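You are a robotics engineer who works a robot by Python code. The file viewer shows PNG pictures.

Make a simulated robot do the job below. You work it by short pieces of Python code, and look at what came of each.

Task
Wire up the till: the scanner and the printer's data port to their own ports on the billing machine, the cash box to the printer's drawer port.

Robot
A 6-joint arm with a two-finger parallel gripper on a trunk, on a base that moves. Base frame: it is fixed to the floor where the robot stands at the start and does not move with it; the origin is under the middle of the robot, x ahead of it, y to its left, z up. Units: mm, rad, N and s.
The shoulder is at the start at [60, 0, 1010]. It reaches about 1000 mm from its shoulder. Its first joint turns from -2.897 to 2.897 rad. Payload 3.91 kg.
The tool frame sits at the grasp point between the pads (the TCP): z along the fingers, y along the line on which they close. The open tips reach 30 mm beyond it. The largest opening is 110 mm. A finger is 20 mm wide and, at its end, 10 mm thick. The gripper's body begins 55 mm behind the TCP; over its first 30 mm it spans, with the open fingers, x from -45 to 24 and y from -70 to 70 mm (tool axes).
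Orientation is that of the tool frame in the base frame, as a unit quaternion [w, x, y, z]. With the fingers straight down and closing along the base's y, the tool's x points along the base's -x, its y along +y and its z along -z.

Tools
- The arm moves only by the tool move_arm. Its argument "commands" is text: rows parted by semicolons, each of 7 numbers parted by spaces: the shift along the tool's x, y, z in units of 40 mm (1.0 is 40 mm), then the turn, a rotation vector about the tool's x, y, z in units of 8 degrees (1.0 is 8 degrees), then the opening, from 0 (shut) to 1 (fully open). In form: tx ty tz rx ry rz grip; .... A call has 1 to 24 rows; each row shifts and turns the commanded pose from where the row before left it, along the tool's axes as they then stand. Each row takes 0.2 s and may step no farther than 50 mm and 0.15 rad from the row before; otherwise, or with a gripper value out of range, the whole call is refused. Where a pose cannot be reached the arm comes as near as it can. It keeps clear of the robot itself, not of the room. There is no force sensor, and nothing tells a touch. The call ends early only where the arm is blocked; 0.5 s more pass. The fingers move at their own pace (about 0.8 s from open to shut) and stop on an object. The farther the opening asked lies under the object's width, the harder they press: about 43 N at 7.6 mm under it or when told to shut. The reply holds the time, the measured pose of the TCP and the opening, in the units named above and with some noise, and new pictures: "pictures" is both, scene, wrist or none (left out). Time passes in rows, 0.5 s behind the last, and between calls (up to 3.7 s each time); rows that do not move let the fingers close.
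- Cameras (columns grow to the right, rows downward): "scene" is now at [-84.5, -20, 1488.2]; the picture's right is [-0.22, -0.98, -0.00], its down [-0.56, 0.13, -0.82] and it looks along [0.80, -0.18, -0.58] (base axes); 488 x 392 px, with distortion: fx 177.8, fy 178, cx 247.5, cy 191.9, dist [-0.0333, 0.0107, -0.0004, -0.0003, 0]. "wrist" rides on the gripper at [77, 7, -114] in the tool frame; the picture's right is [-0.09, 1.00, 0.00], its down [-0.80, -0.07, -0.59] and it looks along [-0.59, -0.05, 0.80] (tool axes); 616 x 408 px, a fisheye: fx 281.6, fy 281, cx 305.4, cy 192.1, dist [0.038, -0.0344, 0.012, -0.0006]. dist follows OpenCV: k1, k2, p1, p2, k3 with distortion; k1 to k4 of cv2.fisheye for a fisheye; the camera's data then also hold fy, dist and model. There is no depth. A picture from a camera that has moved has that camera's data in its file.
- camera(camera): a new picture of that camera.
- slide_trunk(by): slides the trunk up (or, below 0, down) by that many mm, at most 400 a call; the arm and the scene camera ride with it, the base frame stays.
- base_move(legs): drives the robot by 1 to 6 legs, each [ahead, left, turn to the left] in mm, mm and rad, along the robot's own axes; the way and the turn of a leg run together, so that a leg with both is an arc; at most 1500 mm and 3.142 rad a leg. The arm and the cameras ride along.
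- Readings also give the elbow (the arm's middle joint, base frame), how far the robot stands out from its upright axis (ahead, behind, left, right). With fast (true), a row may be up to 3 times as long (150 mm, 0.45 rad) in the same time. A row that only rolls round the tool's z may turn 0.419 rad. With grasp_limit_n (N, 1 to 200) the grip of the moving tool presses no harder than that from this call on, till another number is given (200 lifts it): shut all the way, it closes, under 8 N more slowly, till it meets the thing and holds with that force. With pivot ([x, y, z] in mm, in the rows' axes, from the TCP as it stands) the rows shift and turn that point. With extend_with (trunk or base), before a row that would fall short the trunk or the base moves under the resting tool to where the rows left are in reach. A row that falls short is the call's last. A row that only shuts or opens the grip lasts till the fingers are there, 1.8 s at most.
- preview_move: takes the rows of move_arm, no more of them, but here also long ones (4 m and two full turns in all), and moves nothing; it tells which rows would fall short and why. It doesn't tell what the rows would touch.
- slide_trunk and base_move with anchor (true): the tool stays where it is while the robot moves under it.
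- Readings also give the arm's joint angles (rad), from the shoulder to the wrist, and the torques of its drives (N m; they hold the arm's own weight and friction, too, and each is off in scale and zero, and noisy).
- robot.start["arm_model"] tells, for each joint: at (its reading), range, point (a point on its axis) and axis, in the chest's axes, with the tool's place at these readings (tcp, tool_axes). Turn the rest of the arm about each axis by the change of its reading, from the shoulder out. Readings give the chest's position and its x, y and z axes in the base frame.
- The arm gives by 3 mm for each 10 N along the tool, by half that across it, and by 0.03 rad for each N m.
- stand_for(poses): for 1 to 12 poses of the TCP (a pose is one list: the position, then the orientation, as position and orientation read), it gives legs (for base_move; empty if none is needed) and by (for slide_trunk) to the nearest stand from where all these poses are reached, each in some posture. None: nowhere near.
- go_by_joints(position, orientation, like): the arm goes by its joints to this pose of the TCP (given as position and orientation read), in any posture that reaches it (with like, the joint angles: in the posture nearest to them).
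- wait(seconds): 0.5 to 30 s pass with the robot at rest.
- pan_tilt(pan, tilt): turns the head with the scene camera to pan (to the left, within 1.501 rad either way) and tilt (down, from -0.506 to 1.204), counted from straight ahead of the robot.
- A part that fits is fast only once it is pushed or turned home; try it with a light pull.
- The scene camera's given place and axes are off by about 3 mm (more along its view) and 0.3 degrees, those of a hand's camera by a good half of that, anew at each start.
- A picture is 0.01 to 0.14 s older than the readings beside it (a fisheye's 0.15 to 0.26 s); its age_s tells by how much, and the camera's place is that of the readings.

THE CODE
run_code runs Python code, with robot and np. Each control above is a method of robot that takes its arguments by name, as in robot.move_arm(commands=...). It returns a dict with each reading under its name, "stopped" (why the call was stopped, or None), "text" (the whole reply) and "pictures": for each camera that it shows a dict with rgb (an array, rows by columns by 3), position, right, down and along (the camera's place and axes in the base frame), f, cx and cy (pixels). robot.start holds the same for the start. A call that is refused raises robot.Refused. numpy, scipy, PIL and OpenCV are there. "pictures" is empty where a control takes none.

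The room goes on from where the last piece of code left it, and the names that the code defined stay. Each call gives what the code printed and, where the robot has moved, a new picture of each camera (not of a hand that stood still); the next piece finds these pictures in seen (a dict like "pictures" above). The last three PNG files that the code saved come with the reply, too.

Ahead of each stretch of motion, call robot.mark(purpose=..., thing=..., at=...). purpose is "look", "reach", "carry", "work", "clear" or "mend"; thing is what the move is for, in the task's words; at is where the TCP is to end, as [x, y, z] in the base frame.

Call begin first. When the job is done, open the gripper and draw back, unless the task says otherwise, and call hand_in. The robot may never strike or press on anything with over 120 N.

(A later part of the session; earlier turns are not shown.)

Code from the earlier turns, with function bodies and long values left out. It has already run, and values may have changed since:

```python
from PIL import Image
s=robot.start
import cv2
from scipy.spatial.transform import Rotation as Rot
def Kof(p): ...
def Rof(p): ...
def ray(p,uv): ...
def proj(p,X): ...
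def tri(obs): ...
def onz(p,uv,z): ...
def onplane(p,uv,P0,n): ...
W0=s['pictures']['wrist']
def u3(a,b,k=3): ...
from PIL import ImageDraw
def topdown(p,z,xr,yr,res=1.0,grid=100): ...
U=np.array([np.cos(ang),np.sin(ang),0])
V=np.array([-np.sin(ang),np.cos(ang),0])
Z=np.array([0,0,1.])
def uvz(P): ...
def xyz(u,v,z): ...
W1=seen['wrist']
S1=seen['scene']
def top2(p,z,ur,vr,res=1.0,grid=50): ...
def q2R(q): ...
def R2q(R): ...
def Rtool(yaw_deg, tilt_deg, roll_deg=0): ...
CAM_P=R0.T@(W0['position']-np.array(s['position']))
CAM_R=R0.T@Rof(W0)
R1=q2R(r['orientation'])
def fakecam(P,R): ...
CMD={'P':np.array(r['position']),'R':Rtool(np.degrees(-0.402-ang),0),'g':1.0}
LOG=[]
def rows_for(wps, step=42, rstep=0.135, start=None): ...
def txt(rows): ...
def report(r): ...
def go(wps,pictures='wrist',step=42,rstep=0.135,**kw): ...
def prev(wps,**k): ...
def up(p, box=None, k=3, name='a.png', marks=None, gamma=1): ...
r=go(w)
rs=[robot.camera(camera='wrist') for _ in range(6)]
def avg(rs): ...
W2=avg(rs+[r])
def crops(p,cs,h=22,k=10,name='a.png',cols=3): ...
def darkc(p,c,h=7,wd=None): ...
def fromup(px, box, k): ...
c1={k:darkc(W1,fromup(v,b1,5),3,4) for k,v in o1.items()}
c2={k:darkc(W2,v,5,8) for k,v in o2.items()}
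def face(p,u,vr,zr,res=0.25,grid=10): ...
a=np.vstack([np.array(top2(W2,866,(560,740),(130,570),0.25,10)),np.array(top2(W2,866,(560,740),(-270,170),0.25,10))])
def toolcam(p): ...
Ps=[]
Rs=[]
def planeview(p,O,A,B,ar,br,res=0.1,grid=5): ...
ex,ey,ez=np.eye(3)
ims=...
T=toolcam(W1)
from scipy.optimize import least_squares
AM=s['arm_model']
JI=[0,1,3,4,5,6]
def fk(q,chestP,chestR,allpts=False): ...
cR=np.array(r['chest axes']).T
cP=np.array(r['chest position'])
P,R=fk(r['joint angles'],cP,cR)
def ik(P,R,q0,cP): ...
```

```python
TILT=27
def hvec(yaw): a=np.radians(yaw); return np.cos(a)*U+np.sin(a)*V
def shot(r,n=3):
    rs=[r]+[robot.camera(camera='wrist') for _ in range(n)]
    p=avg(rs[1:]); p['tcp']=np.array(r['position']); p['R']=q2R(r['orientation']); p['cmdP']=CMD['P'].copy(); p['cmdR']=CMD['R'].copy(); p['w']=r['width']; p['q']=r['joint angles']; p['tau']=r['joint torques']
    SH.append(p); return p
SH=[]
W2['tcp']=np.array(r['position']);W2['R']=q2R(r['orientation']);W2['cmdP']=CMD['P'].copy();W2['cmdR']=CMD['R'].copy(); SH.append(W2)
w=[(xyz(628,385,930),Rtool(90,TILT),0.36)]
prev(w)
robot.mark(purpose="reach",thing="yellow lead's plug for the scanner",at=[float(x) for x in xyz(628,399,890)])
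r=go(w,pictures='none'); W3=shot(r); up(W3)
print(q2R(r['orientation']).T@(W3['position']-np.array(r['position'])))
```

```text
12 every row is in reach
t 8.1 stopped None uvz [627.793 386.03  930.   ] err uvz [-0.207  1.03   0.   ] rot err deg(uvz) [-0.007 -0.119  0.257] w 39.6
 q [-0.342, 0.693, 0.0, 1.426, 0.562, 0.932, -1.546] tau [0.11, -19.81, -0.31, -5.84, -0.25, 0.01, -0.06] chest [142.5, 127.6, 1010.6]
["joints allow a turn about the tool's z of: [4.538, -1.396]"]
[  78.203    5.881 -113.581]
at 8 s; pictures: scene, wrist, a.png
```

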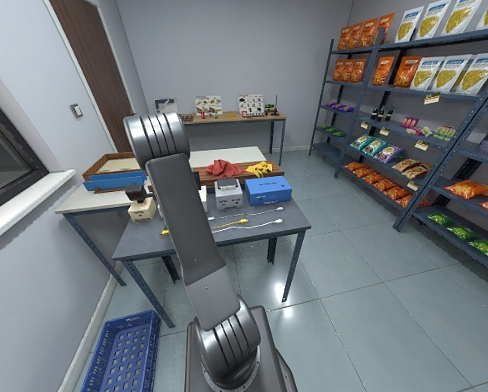

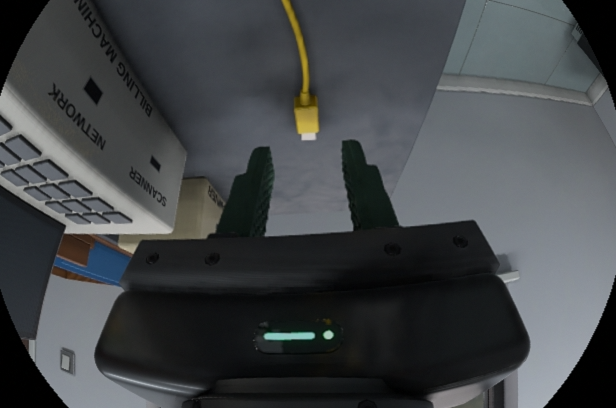

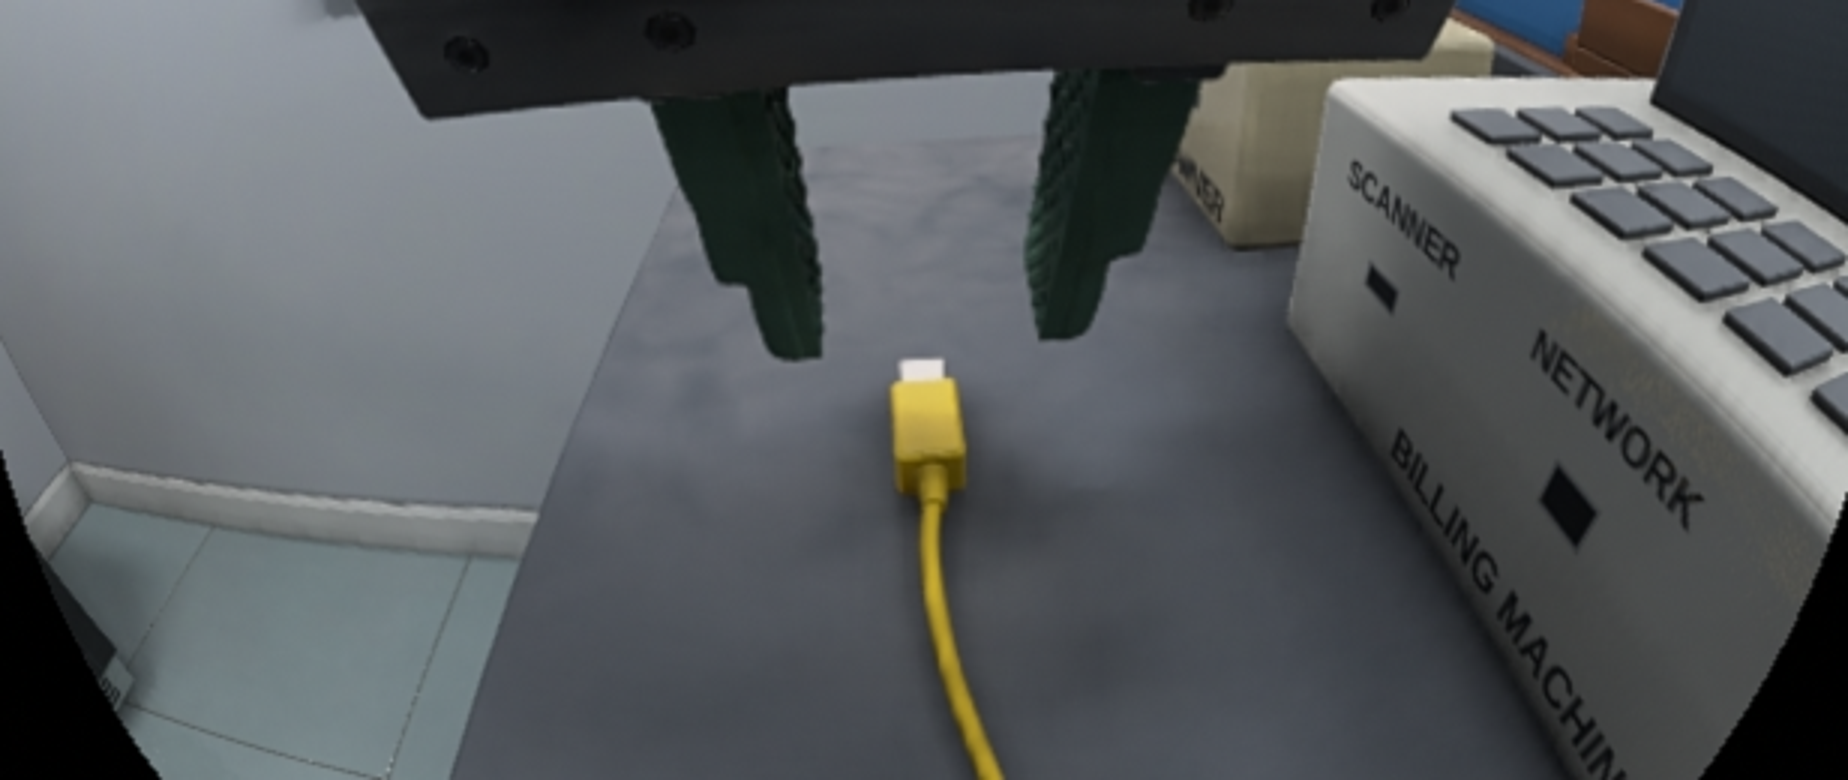

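```python
from scipy.ndimage import gaussian_filter
SS=4
def subrays(p,box):
    x0,y0,x1,y1=box
    xs=x0-0.5+(np.arange((x1-x0)*SS)+.5)/SS; ys=y0-0.5+(np.arange((y1-y0)*SS)+.5)/SS
    X,Y=np.meshgrid(xs,ys); return ray(p,np.c_[X.ravel(),Y.ravel()]).reshape(len(ys),len(xs),3)
def down(a,sig):
    a=gaussian_filter(a,sig*SS,mode='nearest'); h,w=a.shape
    return a.reshape(h//SS,SS,w//SS,SS).mean((1,3))
def fitport(p,guess,wh=(13.4,6),u=None,m=4,show=False,mask=None):
    u=guess[0] if u is None else u
    cs=proj(p,[xyz(u,guess[1]+a*(wh[0]/2+1),guess[2]+b*(wh[1]/2+1)) for a in(-1,1) for b in(-1,1)])
    box=(int(cs[:,0].min())-m,max(0,int(cs[:,1].min())-m),int(cs[:,0].max())+m+1,int(cs[:,1].max())+m+1)
    D=subrays(p,box); t=(u-p['position']@U)/(D@U); Pv=p['position']@V+t*(D@V); Pz=p['position'][2]+t*D[...,2]
    g=p['rgb'][box[1]:box[3],box[0]:box[2]].astype(float).mean(2)
    yy,xx=np.mgrid[:g.shape[0],:g.shape[1]]
    sv=np.hypot(*np.gradient(Pv)); sz=np.hypot(*np.gradient(Pz))
    def f(x):
        M=np.clip((x[2]/2-abs(Pv-x[0]))/sv+.5,0,1)*np.clip((x[3]/2-abs(Pz-x[1]))/sz+.5,0,1)
        M=down(M,abs(x[4]))
        A=np.stack([M,1-M,(1-M)*xx,(1-M)*yy],-1).reshape(-1,4)
        c=np.linalg.lstsq(A,g.ravel(),rcond=None)[0]; return A@c-g.ravel()
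    o=least_squares(f,[guess[1],guess[2],wh[0],wh[1],0.5],diff_step=None,x_scale=[1,1,1,1,.3],loss='soft_l1',f_scale=4)
    x=o.x; return proj(p,xyz(u,x[0],x[1])),x,np.sqrt(np.mean(o.fun**2))
PG={'scan':(736,539.3,897),'bS':(736,406.2,896.3),'net':(736,332.5,896),'bP':(736,258.2,895.5),'pD':(736,130.6,894.9),'pDr':(736,59.4,894.5),'cash':(736,-73.3,893.9)}
WH={k:(13.4,6) for k in PG}; WH.update(net=(13,9.5),pDr=(13,9.5),cash=(13,9.5))
OBS=[]
for k in PG:
    uv,x,e=fitport(W2,PG[k],WH[k],m=2); print(k,uv,x,e)
    if k!='net': OBS.append((k,W2,uv))
for k,px in [('bS',(155,163)),('net',(93,91))]:
    g=uvz(onplane(W3,darkc(W3,px,9 if k=='bS' else 15),736*U,U)); uv,x,e=fitport(W3,g,WH[k]); print(k,g,uv,x,e); OBS.append((k,W3,uv))
X,e=tri([(p,uv) for k,p,uv in OBS if k=='bS']); print(uvz(X),e)
crops(W3,[(307,118)],h=30,k=14,cols=1)
```

```text
scan [534.622 132.456] [539.443 896.984  13.071   5.692   0.441] 2.4881773557962488
bS [459.857 130.974] [406.335 896.331  13.212   5.711   0.597] 2.5817200027692873
net [405.891 131.554] [332.209 895.716  12.529   8.48    0.54 ] 16.272885505713177
bP [345.319 134.151] [258.138 895.558  13.377   5.492   0.696] 2.075297988433934
pD [238.715 142.225] [130.499 894.909  13.053   5.276   0.69 ] 1.88995540097749
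pDr [185.891 148.021] [ 59.323 894.515  12.704   8.763   0.608] 2.1995335614245923
cash [108.627 159.035] [-73.489 893.875  12.057   7.575   0.441] 2.6119067610280085
bS [736.    408.884 892.403] [154.998 163.412] [409.336 892.424  13.211   5.773   0.591] 2.721767787812074
net [736.    334.726 892.374] [93.038 90.603] [334.885 892.317  13.154   9.266   0.709] 1.6254067237195087
[730.451 402.487 898.508] [array([-0.4, -0.7]), array([-0.2,  1.5])]
at 8 s; pictures: a.png
```

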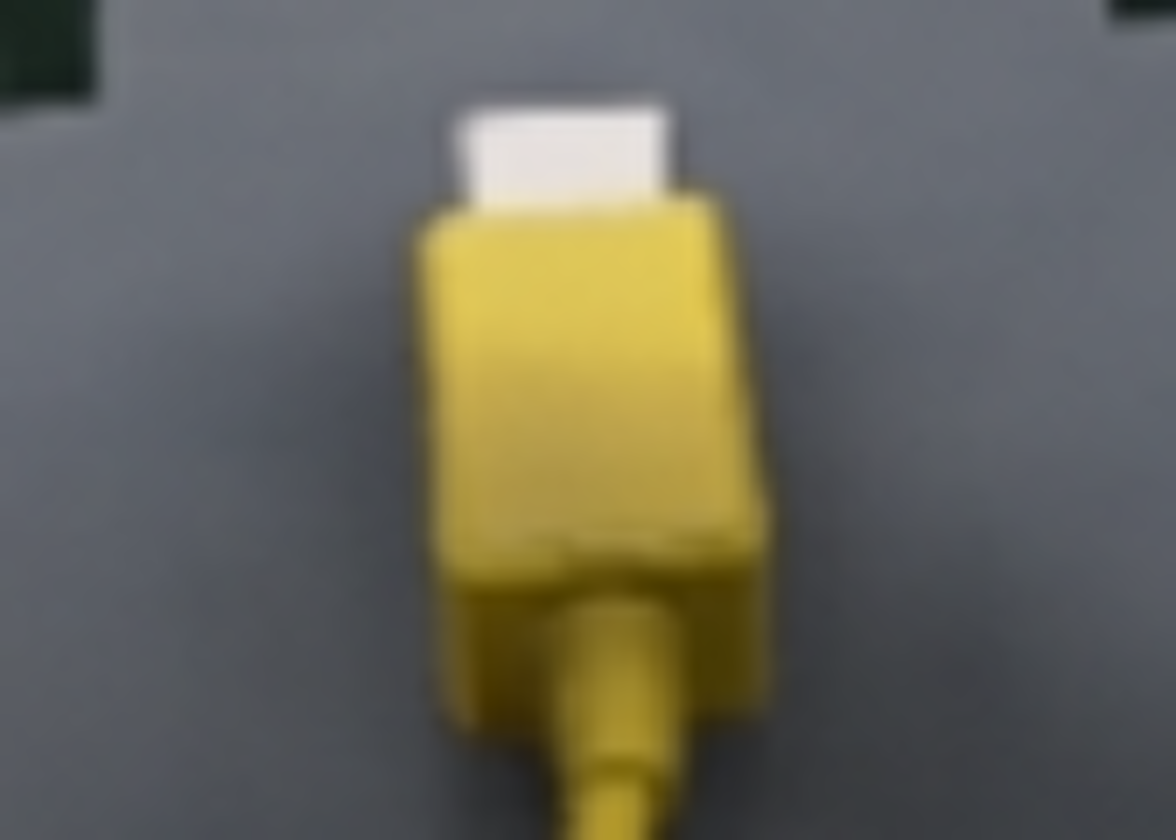

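```python
def zoom(p,box,k,gamma=1,pts=None,lines=None,ticks=5):
    x0,y0,x1,y1=box
    big=cv2.copyMakeBorder(p['rgb'],100,100,100,100,cv2.BORDER_CONSTANT)
    a=big[y0+100:y1+100,x0+100:x1+100]; a=(255*(a/255.)**gamma).astype(np.uint8)
    im=Image.fromarray(cv2.resize(a,None,fx=k,fy=k,interpolation=cv2.INTER_CUBIC)); d=ImageDraw.Draw(im)
    T=lambda q:((q[0]-x0+.5)*k-.5,(q[1]-y0+.5)*k-.5)
    if ticks:
        for x in range(int(np.ceil(x0/ticks))*ticks,x1,ticks):
            d.text((T((x,0))[0]-8,0),str(x),fill='red')
            for y in range(int(np.ceil(y0/ticks))*ticks,y1,ticks):
                c=T((x,y)); d.point([c,(c[0]+1,c[1]),(c[0],c[1]+1)],fill='red')
        for y in range(int(np.ceil(y0/ticks))*ticks,y1,ticks): d.text((0,T((0,y))[1]-5),str(y),fill='red')
    for q in (pts if pts is not None else []):
        c=T(q); d.ellipse([c[0]-2,c[1]-2,c[0]+2,c[1]+2],outline='cyan')
    for L in (lines or []): d.line([T(q) for q in L],fill='cyan')
    return np.array(im)
CAM_P=np.array([77.5,6.3,-113.55])
def padlines(T,w):
    Ls=[]
    for sg in(1,-1):
        c=np.array([[10,sg*w/2,-40],[10,sg*w/2,30],[-10,sg*w/2,30],[-10,sg*w/2,-20]])
        Ls.append(proj(T,np.vstack([np.linspace(c[i],c[i+1],8) for i in range(3)])))
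    return Ls
T=toolcam(W1);T3=toolcam(W3)
a=np.hstack([zoom(W1,(185,140,230,215),10,.6,lines=padlines(T,110)),zoom(W1,(390,128,435,203),10,.6,lines=padlines(T,110)),zoom(W3,(240,135,285,210),10,.6,lines=padlines(T,39.6)),zoom(W3,(330,130,375,205),10,.6,lines=padlines(T,39.6))])
Image.fromarray(a).save('a.png')
```

```text
at 8 s; pictures: a.png
```

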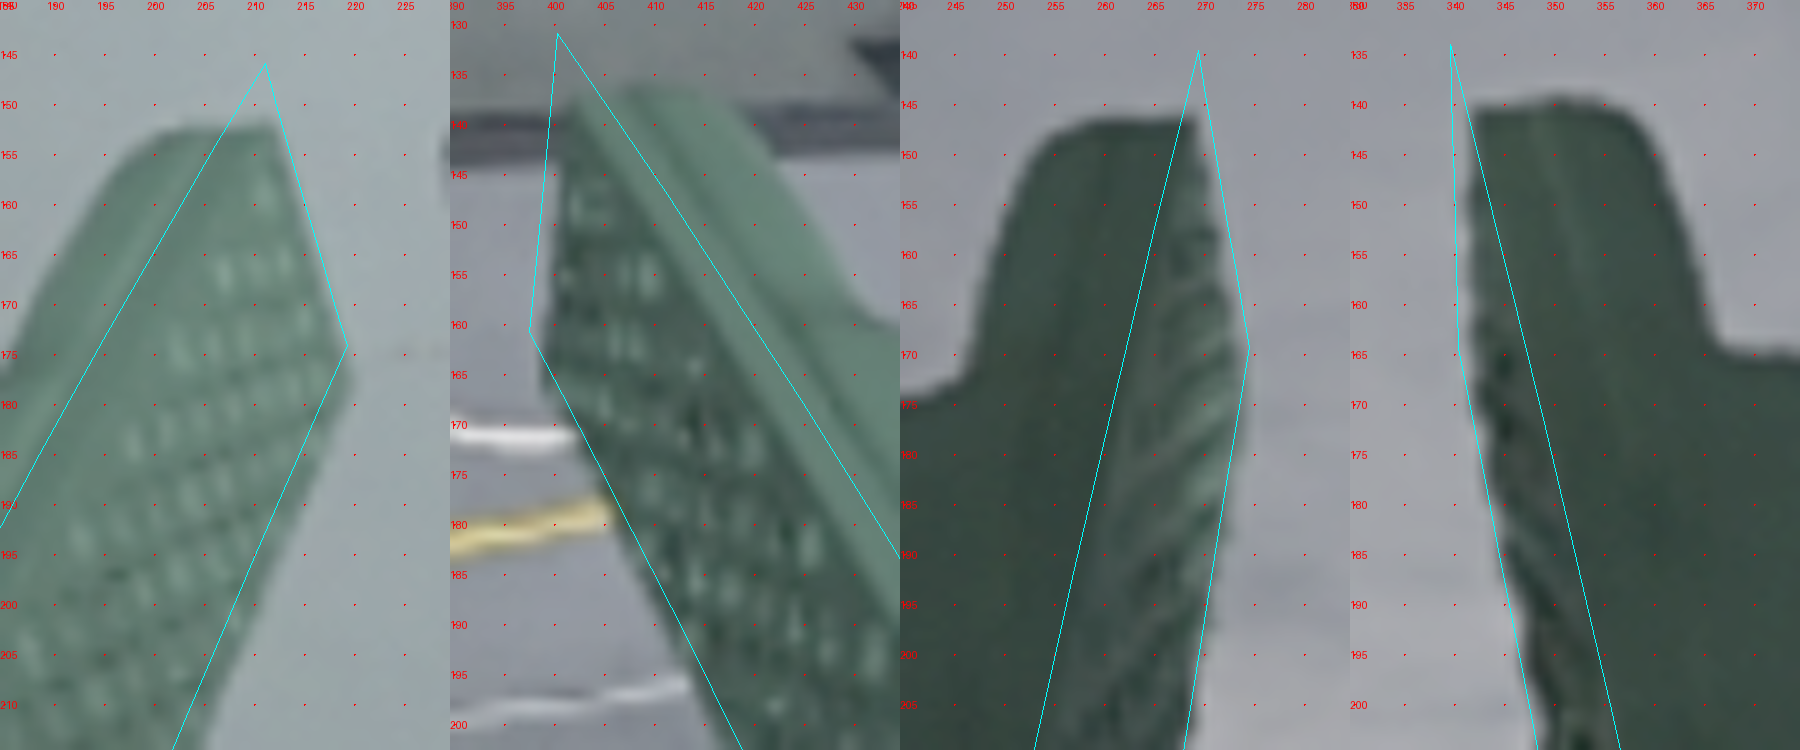

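```python
def rect(p,O,A,B,ha,hb,res):
    As=np.arange(-ha,ha+1e-6,res); Bs=np.arange(-hb,hb+1e-6,res); Aa,Bb=np.meshgrid(As,Bs)
    uv=proj(p,O+Aa.ravel()[:,None]*A+Bb.ravel()[:,None]*B).astype(np.float32)
    g=p['rgb'].astype(np.float32).mean(2)
    return cv2.remap(g,uv[:,0].reshape(Aa.shape),uv[:,1].reshape(Aa.shape),cv2.INTER_CUBIC)
def match(p1,p2,O,A,B,ha=9,hb=7,srch=7,res=0.25,blur=0.6):
    t=gaussian_filter(rect(p1,O,A,B,ha,hb,res),blur/res); im=gaussian_filter(rect(p2,O,A,B,ha+srch,hb+srch,res),blur/res)
    m=cv2.matchTemplate(im,t,cv2.TM_CCOEFF_NORMED); j,i=np.unravel_index(m.argmax(),m.shape)
    if min(i,j)==0 or i==m.shape[1]-1 or j==m.shape[0]-1: return None
    di=.5*(m[j,i-1]-m[j,i+1])/(m[j,i-1]-2*m[j,i]+m[j,i+1]); dj=.5*(m[j-1,i]-m[j+1,i])/(m[j-1,i]-2*m[j,i]+m[j+1,i])
    da=(i+di)*res-srch; db=(j+dj)*res-srch
    return proj(p1,O),proj(p2,O+da*A+db*B),m.max(),(da,db)
Image.fromarray(np.vstack([np.array(face(W2,731,(250,600),(845,945),.25)),np.array(face(W3,731,(250,600),(845,945),.25))])).save('a.png')
Image.fromarray(np.vstack([np.array(top2(W2,934,(720,830),(250,460),.2,10)),np.array(top2(W3,934,(720,830),(250,460),.2,10))])).save('b.png')
```

```text
at 8 s; pictures: a.png, b.png
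```

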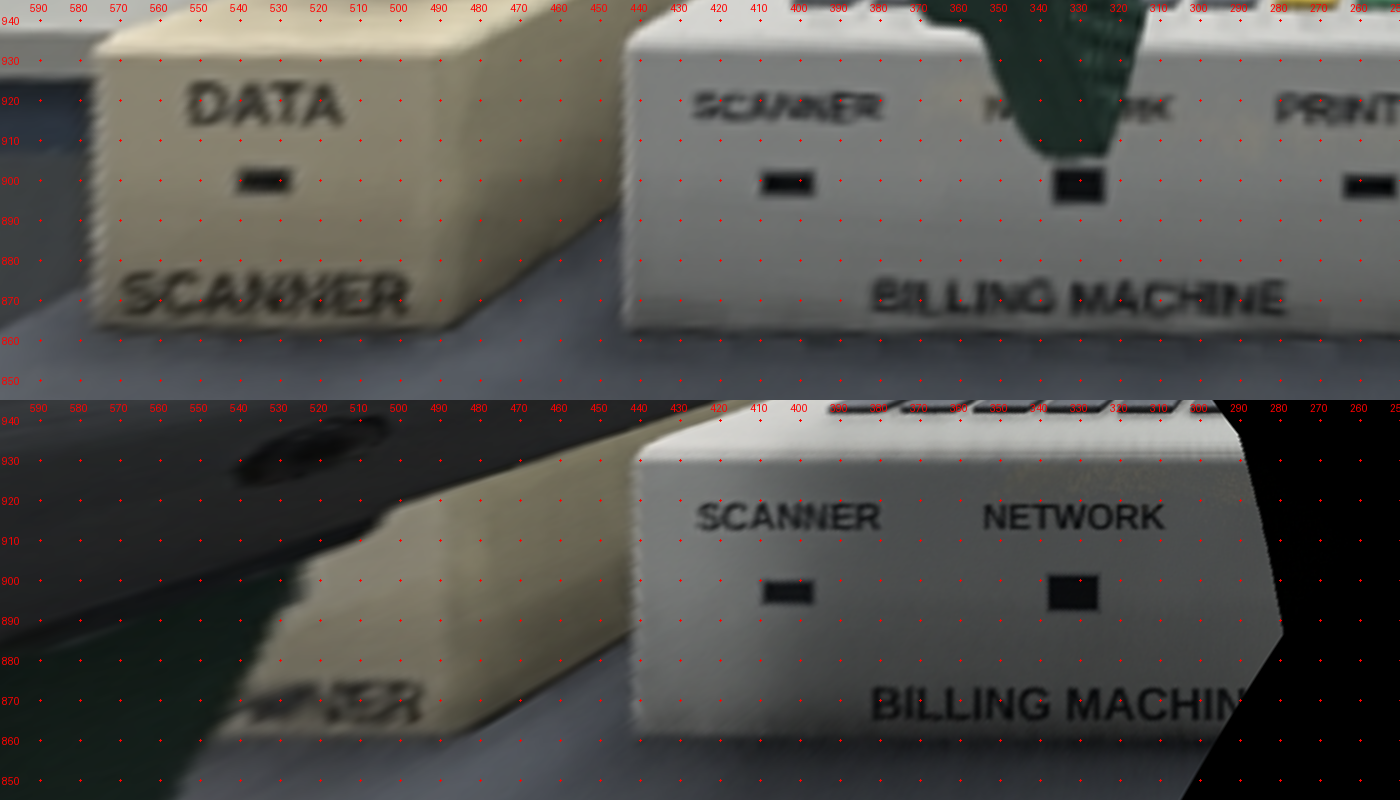

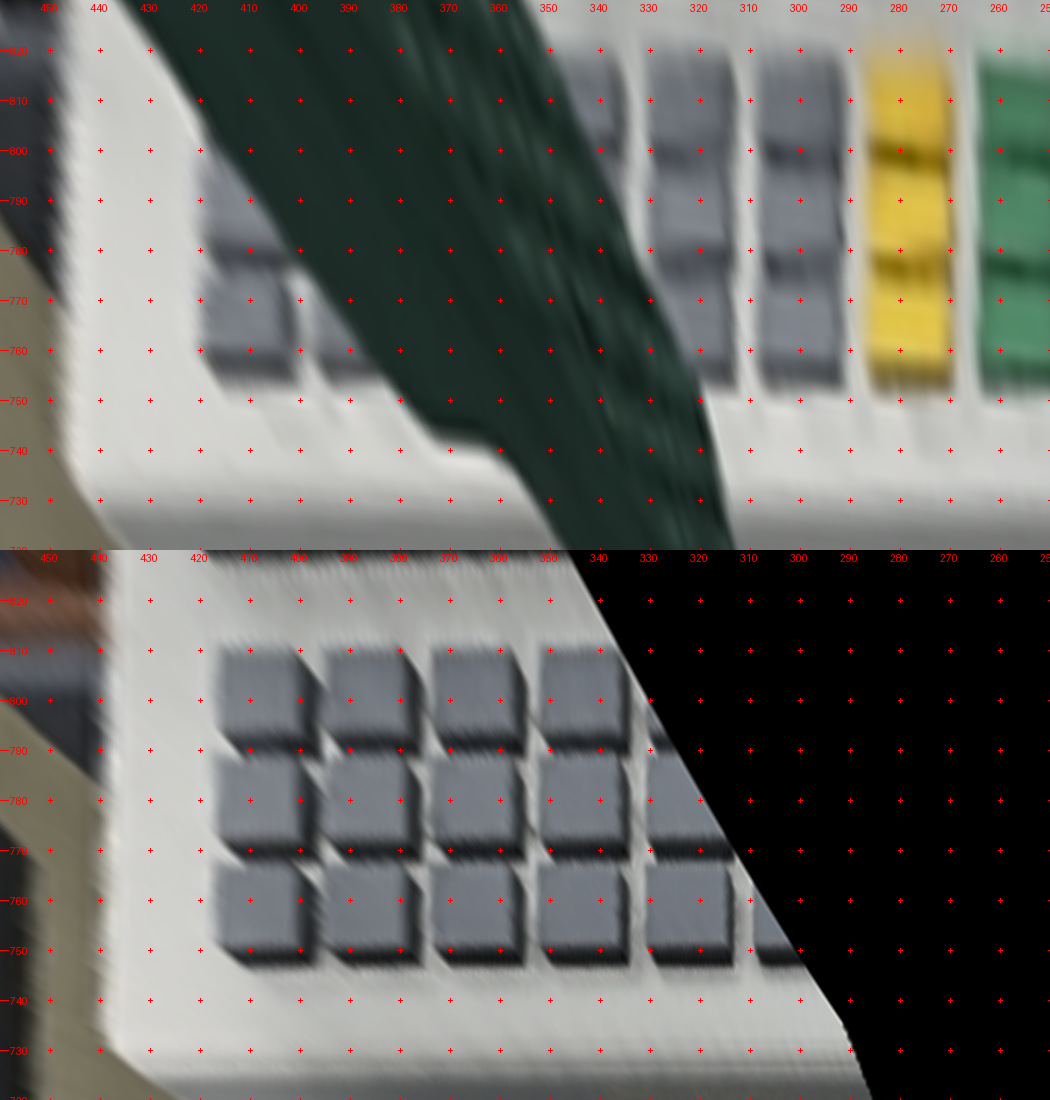

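```python
W1['R']=R1
n=0
for v,z in [(415,918),(402,918),(388,918),(372,870),(355,870),(340,870),(322,870),(305,870),(298,870),(505,872)]:
    m=match(W2,W3,xyz(731,v,z),V,Z,blur=0.9)
    print(v,z,m and m[2:])
    if m and m[2]>0.8: OBS+= [(f'f{n}',W2,m[0]),(f'f{n}',W3,m[1])]; n+=1
OBS.append(('net',W2,np.array([405.891,131.554])))
for k in c1: OBS.append((k,W1,c1[k]))
FING=[((1,-55,1),(211.6,151.6)),((-1,-55,1),(220,178)),((1,55,1),(401.8,137.2)),((-1,55,1),(398.6,166)),((1,-19.8,1),(269.2,146.2)),((1,19.8,1),(341.9,140.2))]
def corr(p,dt,dr,nt=(0,0,0),nr=(0,0,0)):
    q=dict(p); R=Rof(p); q['position']=p['position']+R@np.array(dt)+np.array(nt)
    M=Rot.from_rotvec(np.array(nr)).as_matrix()@R@Rot.from_rotvec(np.array(dr)).as_matrix(); q['right'],q['down'],q['along']=M.T; return q
CAM_R=Rot.from_matrix([q2R(rr['orientation']).T@Rof(p) for rr,p in [(s,W0),(LOG[0],W2),(LOG[1],W3)]]+[R1.T@Rof(W1)]).mean().as_matrix()
def BA(OBS,verbose=True,st=0.4,sr=0.001):
    names=sorted({k for k,_,_ in OBS}); views=[]
    for _,p,_ in OBS:
        if not any(p is q for q in views): views.append(p)
    vi=lambda p:[i for i,q in enumerate(views) if q is p][0]
    X0=[]
    for k in names:
        o=[(p,uv) for kk,p,uv in OBS if kk==k]
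        X0.append(tri(o)[0] if len(o)>1 else onplane(o[0][0],o[0][1],732*U,U))
    nv=len(views); T0=toolcam(W1)
    byv=[([names.index(k) for k,p,uv in OBS if p is q],np.array([uv for k,p,uv in OBS if p is q])) for q in views]
    pi=[i for i,k in enumerate(names) if k in PG]; fi=[i for i,k in enumerate(names) if k in PG or k[0]=='f']
    def f(x,parts=False):
        dt,dr=x[:3],x[3:6]*1e-3; hw,tz,dy=x[6:9]; u0,sl,z0=x[9:12]
        N=x[12:12+6*nv].reshape(nv,6); X=x[12+6*nv:].reshape(-1,3)
        res=[dt/np.array([1.5,1.5,2.5]),dr/0.003,[(hw-9.5)/.5,(tz-29.7)/.5,dy/.3],N[:,:3].ravel()/st,N[:,3:].ravel()*1e-3/sr]
        T=corr(T0,dt,dr)
        fr=np.array([proj(T,[a*hw,y+np.sign(y)*dy,tz])-uv for (a,y,_),uv in FING]); res.append(fr.ravel()/0.7)
        ob=[]
        for i,q in enumerate(views):
            e=proj(corr(q,dt,dr,N[i,:3],N[i,3:]*1e-3),X[byv[i][0]])-byv[i][1]; ob.append(e); res.append(e.ravel()/0.25)
        Q=uvz(X); res.append((Q[fi,0]-u0-sl*1e-3*(Q[fi,1]-250))/0.4); res.append((Q[pi,2]-z0)/0.2)
        return (fr,ob) if parts else np.concatenate([np.ravel(a) for a in res])
    x0=np.r_[np.zeros(6),9.5,29.7,0,732,0,897,np.zeros(6*nv),np.ravel(X0)]
    o=least_squares(f,x0,loss='soft_l1',f_scale=2); x=o.x
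    sd=np.sqrt(np.diag(np.linalg.inv(o.jac.T@o.jac)))
    X=x[12+6*nv:].reshape(-1,3); N=x[12:12+6*nv].reshape(nv,6)
    if verbose:
        print('dt',x[:3],sd[:3],'dr',x[3:6],sd[3:6],'pad',x[6:9],'face',x[9:12],sd[9:12],'cost',o.cost)
        fr,ob=f(x,True); print('fing',fr.ravel())
        for i in range(nv): print('view',i,N[i],'rms',np.sqrt((ob[i]**2).mean()).round(2),len(ob[i]))
        for i in pi: print(names[i],uvz(X[i]))
    return dict(dt=x[:3],dr=x[3:6]*1e-3,X=dict(zip(names,X)),views=views,N=N,face=x[9:12])
B=BA(OBS)
def C(p):
    for q,n_ in zip(B['views'],B['N']):
        if q is p: return corr(p,B['dt'],B['dr'],n_[:3],n_[3:]*1e-3)
    return corr(p,B['dt'],B['dr'])
```

```text
415 918 (np.float32(0.94436884), (np.float64(-0.44096066802740097), np.float64(-2.4852362871170044)))
402 918 (np.float32(0.927968), (np.float64(-0.42432087659835815), np.float64(-2.3772969841957092)))
388 918 (np.float32(0.94378793), (np.float64(-0.05364944413304329), np.float64(-2.3365605622529984)))
372 870 (np.float32(0.86994743), (np.float64(0.3895161673426628), np.float64(-1.792432051151991)))
355 870 (np.float32(0.9313595), (np.float64(0.6836837157607079), np.float64(-1.5304050706326962)))
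340 870 (np.float32(0.8595625), (np.float64(0.986900201998651), np.float64(-1.5187833774834871)))
322 870 (np.float32(0.91337186), (np.float64(1.3476831391453743), np.float64(-1.2671947292983532)))
305 870 (np.float32(0.7719971), (np.float64(1.5179600212723017), np.float64(-1.2874025627970695)))
298 870 (np.float32(0.6066496), (np.float64(3.202875379472971), np.float64(-0.8971046730875969)))
505 872 (np.float32(0.9412628), (np.float64(-3.6045670807361603), np.float64(-1.8164389804005623)))
dt [ 0.368 -2.71  -1.975] [0.349 0.43  0.575] dr [-1.498 -4.067 -2.744] [1.517 1.707 1.334] pad [ 9.609 29.309  0.549] face [736.645   4.166 890.966] [0.726 2.401 0.8  ] cost 17.357074481416838
fing [ 0.475 -0.027 -0.041  0.246 -0.093  0.023  0.273 -0.447  0.62  -0.431
 -0.51   0.119]
view 0 [-0.513  0.026 -0.296 -0.077  1.274 -0.259] rms 0.07 15
view 1 [ 0.21   0.099  0.209  0.147 -0.353  0.262] rms 0.04 10
view 2 [ 0.239 -0.125  0.076 -0.544 -1.024 -0.726] rms 0.31 5
bP [736.701 257.332 890.978]
bS [737.245 407.612 890.981]
cash [735.183 -78.534 890.914]
net [736.909 332.449 890.943]
pD [736.314 128.098 891.019]
pDr [735.886  55.942 890.961]
scan [737.855 542.827 890.969]
at 8 s; pictures: none, as the robot has not moved
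```

```python
def plugR(yaw,pitch=0,roll=0):
    h=hvec(yaw); l=np.cross(Z,h); R=np.array([h,l,Z]).T
    return R@Rot.from_euler('yx',[-pitch,roll],degrees=True).as_matrix()
# plug frame: origin at the shoulder's middle, x along the tip
def edge_model(cam,O,R,d):
    L,Wd,H,l,w,h,rho=d; c=R.T@(cam['position']-O); E=[]
    def box_edges(lo,hi,r,tag):
        lo=np.array(lo)+r;hi=np.array(hi)-r
        for ax in range(3):
            a,b=[i for i in range(3) if i!=ax]
            for sa in(0,1):
                for sb in(0,1):
                    p=np.zeros(3);p[a]=(lo,hi)[sa][a];p[b]=(lo,hi)[sb][b]
                    va=(c[a]-p[a])*(2*sa-1)>0; vb=(c[b]-p[b])*(2*sb-1)>0
                    if not(va or vb): continue
                    n=np.zeros(3)
                    if va and vb: n[a]=(2*sa-1)*.707;n[b]=(2*sb-1)*.707; kind='in'
                    else:
                        da,db=c[a]-p[a],c[b]-p[b]; nn=np.array([-db,da])/np.hypot(da,db)
                        if nn[0]*(2*sa-1)+nn[1]*(2*sb-1)<0: nn=-nn
                        n[a],n[b]=nn; kind='sil'
                    p0=p+r*n;p1=p0.copy();p0[ax]=lo[ax];p1[ax]=hi[ax]
                    E.append((f'{tag}{"xyz"[ax]}{sa}{sb}',kind,p0,p1))
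    box_edges([-L,-Wd/2,-H/2],[0,Wd/2,H/2],rho,'B'); box_edges([-1,-w/2,-h/2],[l,w/2,h/2],0.2,'T')
    return E,c
def hidden(P,c,d,own):
    L,Wd,H,l,w,h,rho=d; out=np.zeros(len(P),bool)
    bx=[([-L-11,-3.6,-3.6],[-L,3.6,3.6]),([-L-60,-3,-6],[-L,3,3])]
    bx.append(([-L-.3,-Wd/2-.3,-H/2-.3],[.3,Wd/2+.3,H/2+.0]) if own=='T' else ([0,-w/2-.5,-h/2-.5],[l+.5,w/2+.5,h/2+.5]))
    for lo,hi in bx:
        D=c-P; t1=(np.array(lo)-P)/D; t2=(np.array(hi)-P)/D
        tn=np.minimum(t1,t2).max(1); tf=np.maximum(t1,t2).min(1); out|=(tf>np.maximum(tn,0))
    return out
from scipy.ndimage import map_coordinates
def edge_samples(cam,O,R,d,srch=2.5,skip=(),only=None,thr=6):
    E,c=edge_model(cam,O,R,d); S=[]; img=cam['rgb'].astype(float)
    for name,kind,p0,p1 in E:
        if name in skip or (only and name not in only): continue
        a,b=proj(cam,[O+R@p0,O+R@p1]); ln=np.linalg.norm(b-a)
        if ln<3: continue
        ts=np.linspace(0.12,0.88,max(2,int(ln/1.5))); P=p0+ts[:,None]*(p1-p0); ok=~hidden(P,c,d,name[0])
        t_=(b-a)/ln; n=np.array([-t_[1],t_[0]])
        for t,Pp in zip(ts[ok],P[ok]):
            q=proj(cam,O+R@Pp); ss=np.arange(-srch-1,srch+1.01,0.25); Q=q+ss[:,None]*n
            if Q[:,1].min()<0: continue
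            prof=np.stack([map_coordinates(img[...,k],[Q[:,1],Q[:,0]],order=1,mode='nearest') for k in range(3)],1)
            g=np.linalg.norm(prof[6:]-prof[:-6],axis=1)/1.5; sm=ss[3:-3]; i=g.argmax()
            if g[i]<thr or i in(0,len(g)-1): continue
            wv=np.clip(g-0.6*g[i],0,None)*(abs(sm-sm[i])<1.3); off=(wv*sm).sum()/wv.sum()
            S.append((name,t,q+off*n,n,kind))
    return S
def fitplug(cams,x0,d0,free_d=(),prior=None,skip=(),only=None,its=(3,2,1.5,1.2),name='a.png',k=12,half=32,verbose=True):
    # x: u,v,z of shoulder, yaw,pitch,roll ; prior: sigma per pose term
    x=np.array(x0,float); d=np.array(d0,float); fd=list(free_d); prior=np.array(prior if prior is not None else [9,9,9,9,1,1.])
    for sr in its:
        SSs=[edge_samples(c,xyz(*x[:3]),plugR(*x[3:]),d,sr,skip,only) for c in cams]
        def f(y):
            dd=d.copy(); dd[fd]=y[6:]; O=xyz(*y[:3]);R=plugR(*y[3:6]); res=[(y[:6]-np.array(x0))/prior,(y[6:]-np.array(d0)[fd])/1.5]
            for c,S in zip(cams,SSs):
                if not S: continue
                E={e[0]:e for e in edge_model(c,O,R,dd)[0]}; S=[s_ for s_ in S]
                P=np.array([E[s_[0]][2]+s_[1]*(E[s_[0]][3]-E[s_[0]][2]) if s_[0] in E else np.zeros(3) for s_ in S])
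                e=((proj(c,O+P@R.T)-np.array([s_[2] for s_ in S]))*np.array([s_[3] for s_ in S])).sum(1)
                res.append(e/np.array([(0.5 if s_[4]=='sil' else 1.0) if s_[0] in E else 1e9 for s_ in S]))
            return np.concatenate(res)
        o=least_squares(f,np.r_[x,d[fd]],loss='cauchy',f_scale=1); x=o.x[:6]; d[fd]=o.x[6:]
    sd=np.sqrt(np.diag(np.linalg.inv(o.jac.T@o.jac)))
    if verbose: print('pose',x,'sd',sd[:6],'dims',d,'rms',np.sqrt(np.mean(o.fun**2)).round(2),[len(S) for S in SSs])
    ims=[]
    for c,S in zip(cams,SSs):
        O=xyz(*x[:3]);R=plugR(*x[3:]); E,cc=edge_model(c,O,R,d); m=proj(c,O-10*R[:,0]).round().astype(int)
        Ls=[]
        for e in E:
            P=np.linspace(e[2],e[3],12); P=P[~hidden(P,cc,d,e[0][0])]
            if len(P)>1: Ls.append(proj(c,O+P@R.T))
        ims.append(zoom(c,(m[0]-half*3//4,m[1]-half,m[0]+half*3//4,m[1]+half),k,lines=Ls,pts=[s_[2] for s_ in S],ticks=0)[::-1,::-1])
    if name: Image.fromarray(np.hstack(ims)).save(name)
    return x,d
c2_,c3_=C(W2),C(W3)
print(uvz(tri([(c2_,(512.3,53.0)),(c3_,(315.8,139.8))])[0]))
Image.fromarray(np.hstack([np.array(top2(c_,866,(605,660),(385,450),0.08,5)) for c_ in(c2_,c3_)])).save('b.png')
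```

```text
[622.703 439.114 859.107]
at 8 s; pictures: b.png
```

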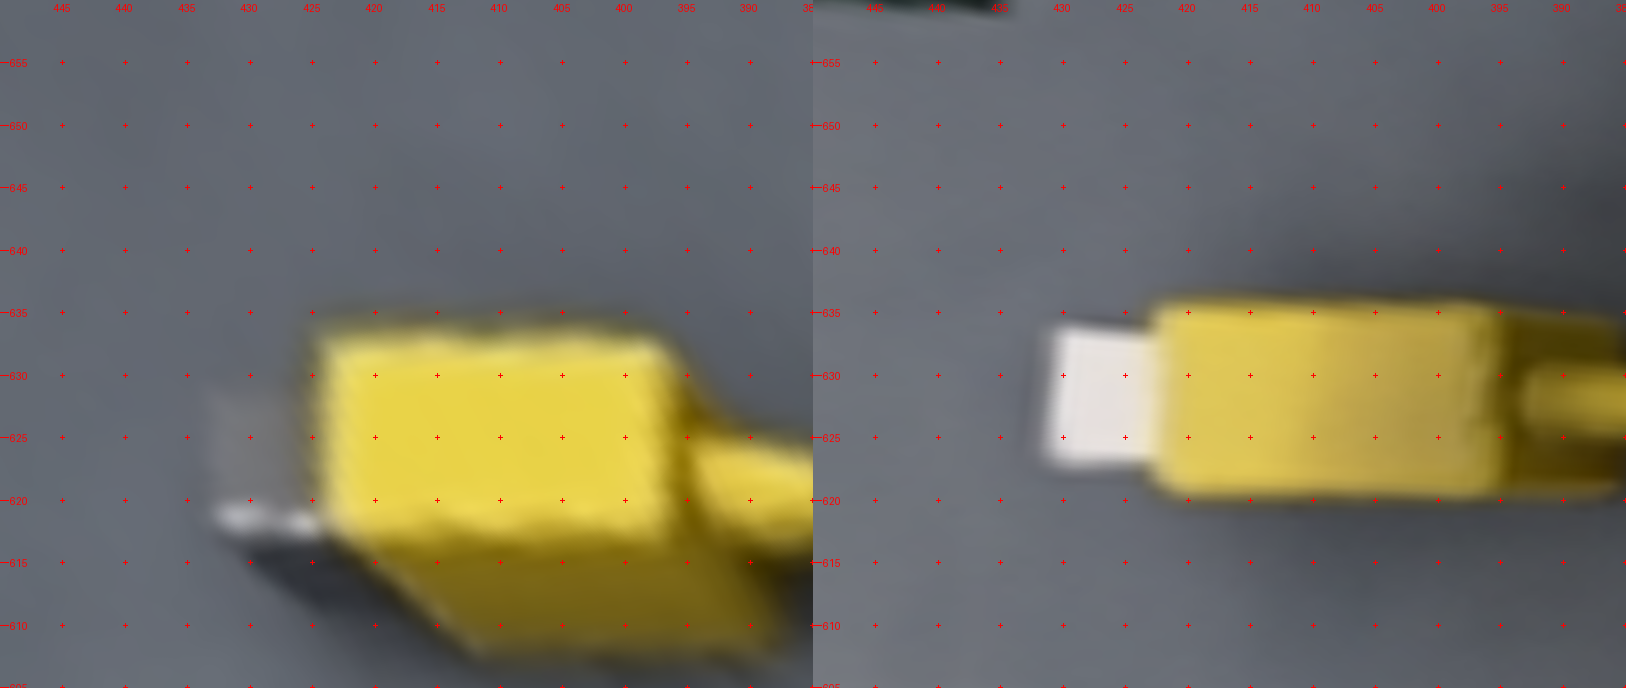

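```python
x,d=fitplug([c2_,c3_],[628,427,857,0+90,0,0],[28,16,12,12,12,4.5,1.2],free_d=(0,1,2,3,4,5),prior=[9,9,9,5,.3,.3],k=16)
Image.fromarray(np.vstack([np.array(face(c_,737,(350,460),(845,905),.1,5)) for c_ in(c2_,c3_)])).save('b.png')
```

```text
pose [628.414 427.059 856.857  89.336  -0.069  -0.087] sd [0.106 0.354 0.215 0.31  0.315 0.327] dims [28.18  15.602 12.242 11.891 11.081  6.439  1.2  ] rms 0.58 [73, 85]
at 8 s; pictures: a.png, b.png
```

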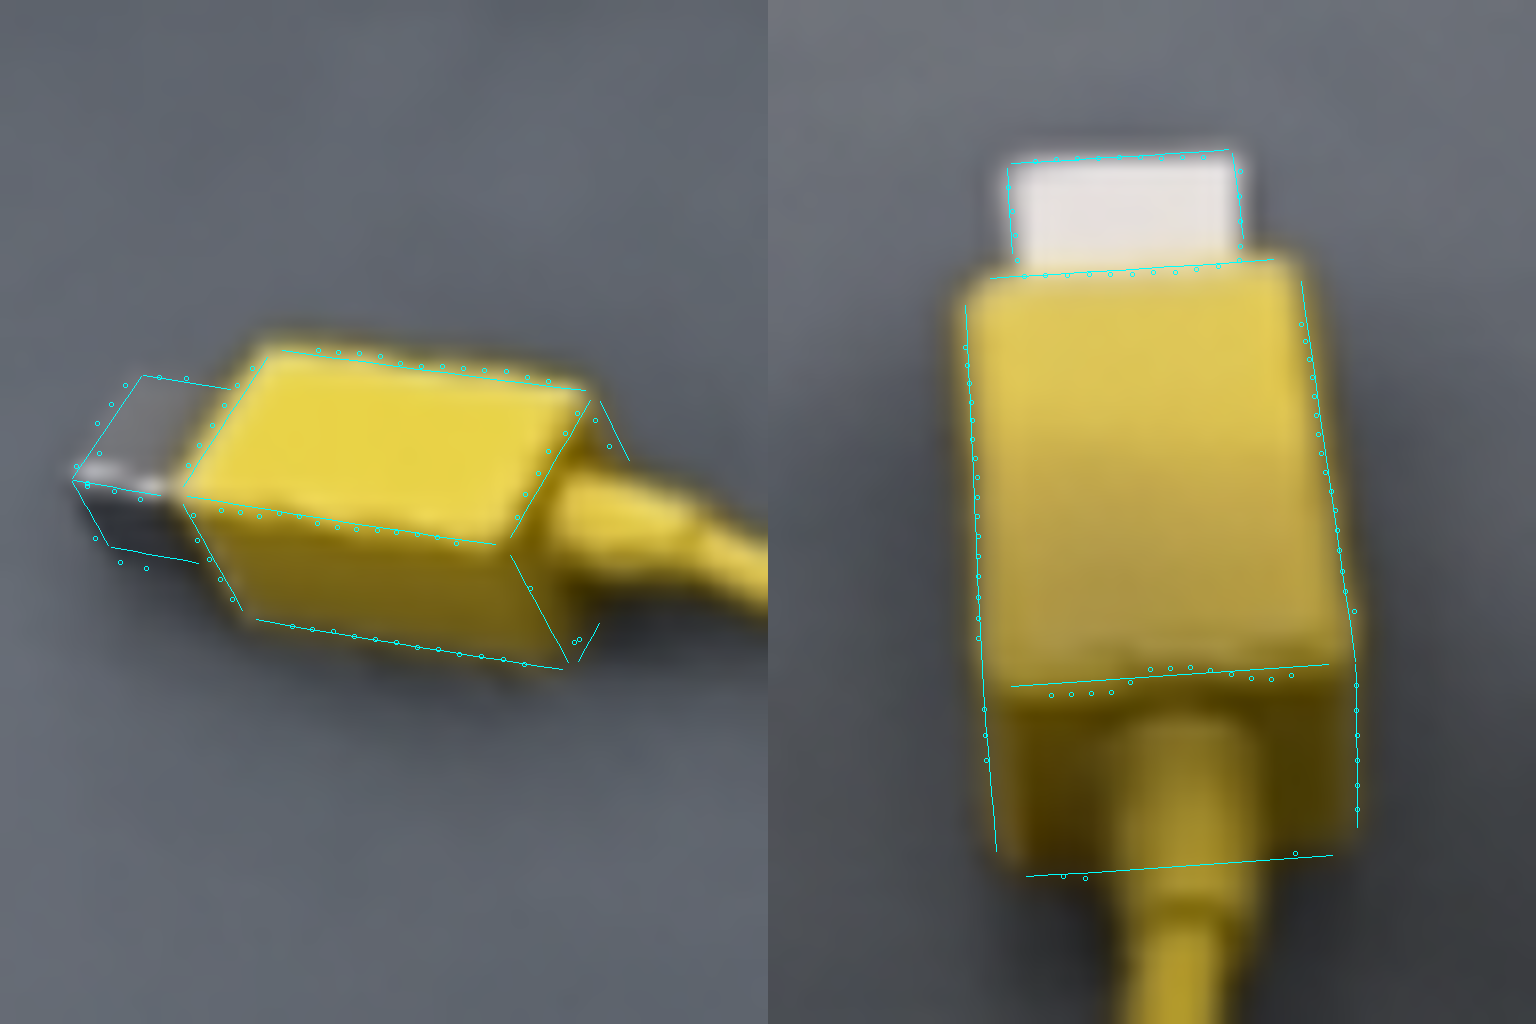

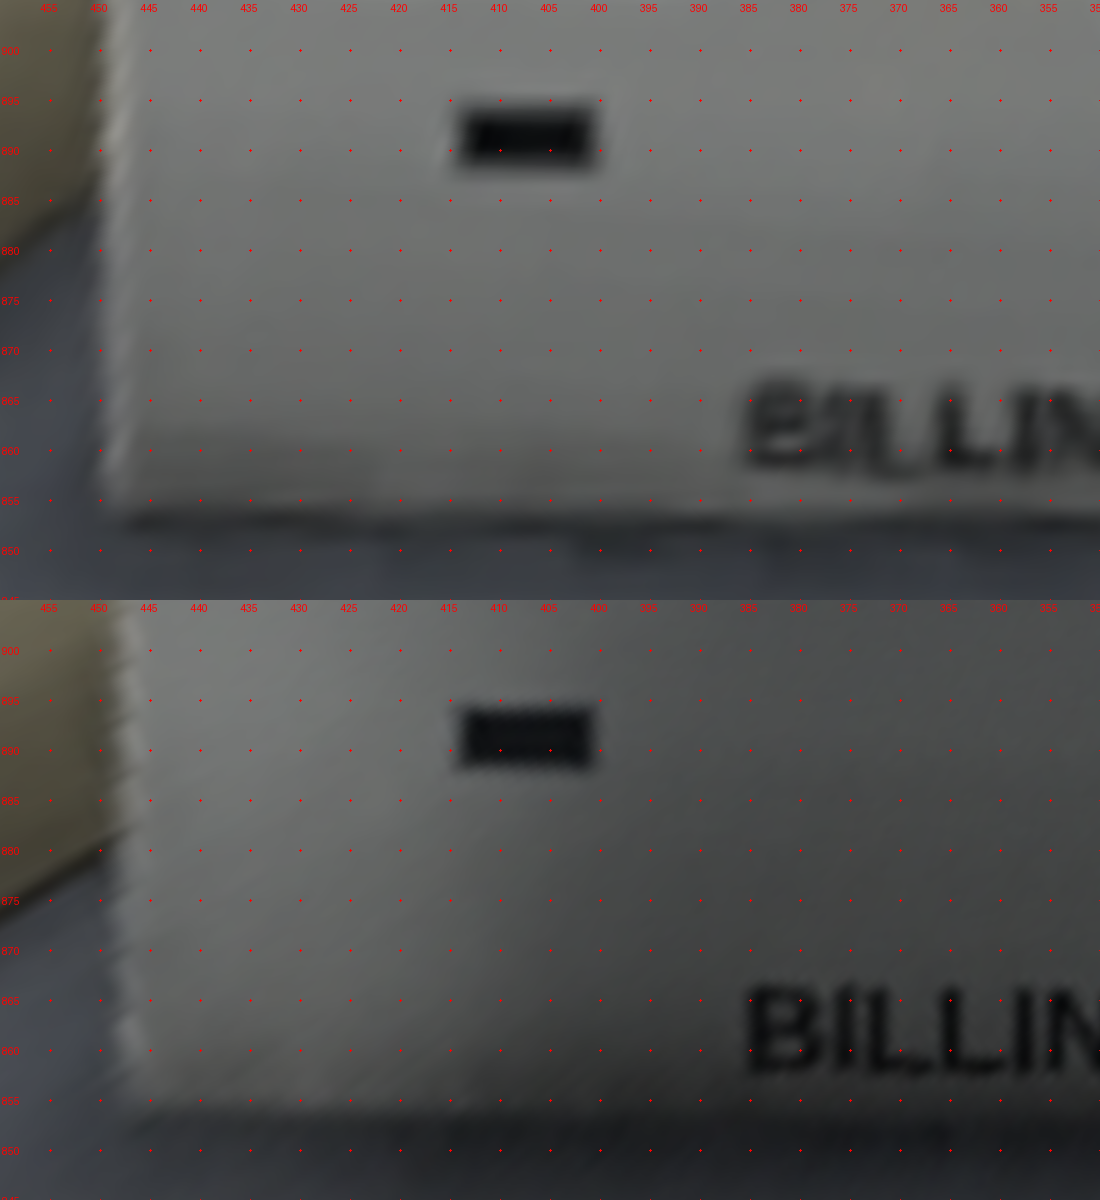

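```python
ZT=851.0
def grasp_pose(x,back=3.0,clear=1.5,tilt=None):
    th=np.radians(tilt or TILT); h=hvec(x[3])
    P=xyz(x[0],x[1],0)-h*(30*np.sin(th)+10*np.cos(th)+back)+Z*(ZT+clear+30*np.cos(th)+10*np.sin(th))
    return P,Rtool(x[3],tilt or TILT)
def actual(p):
    R=Rof(p)@CAM_R.T; return p['position']-R@CAM_P,R
def tocmd(P,R,p):
    # command that should bring the true tool to P,R, given the offset seen in shot p
    Pa,Ra=actual(p); return p['cmdP']+(P-Pa), R@Ra.T@p['cmdR']
for p in (W2,W3): print(uvz(actual(p)[0]),uvz(p['tcp']),uvz(p['cmdP']))
xY=x.copy(); DU=d.copy()
Pg,Rg=grasp_pose(xY); Pc,Rc=tocmd(Pg,Rg,W3); print(uvz(Pg),uvz(Pc))
r=go([(Pc+Z*8,Rc,0.30,25),(Pc,Rc,0.28)],pictures='none'); W4=shot(r); print(uvz(actual(W4)[0]))
x,d=fitplug([c2_,c3_,C(W4)],xY,DU,free_d=(0,1,2,3,4,5),prior=[9,9,9,5,.3,.3],k=12,half=36)
```

```text
[ 575.835  217.275 1012.018] [ 575.471  217.707 1012.3  ] [ 575.  215. 1010.]
[628.336 385.21  929.388] [627.793 386.03  930.   ] [628. 385. 930.]
[628.118 401.531 883.77 ] [627.782 401.321 884.382]
t 9.3 stopped None uvz [627.241 401.787 885.3  ] err uvz [-0.541  0.466  0.918] rot err deg(uvz) [ 0.33  -0.102  0.087] w 30.8
 q [-0.367, 0.775, 0.0, 1.433, 0.611, 0.838, -1.578] tau [0.08, -20.97, -0.12, -5.54, -0.36, 0.12, 0.03] chest [142.6, 127.7, 1010.6]
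["joints allow a turn about the tool's z of: [4.538, -1.396]"]
[627.85  401.777 884.086]
pose [628.26  427.309 857.285  89.134   0.023  -0.101] sd [0.075 0.289 0.175 0.216 0.32  0.278] dims [28.629 15.422 12.437 11.138 10.922  7.38   1.2  ] rms 0.74 [74, 85, 116]
at 9 s; pictures: scene, wrist, a.png
```

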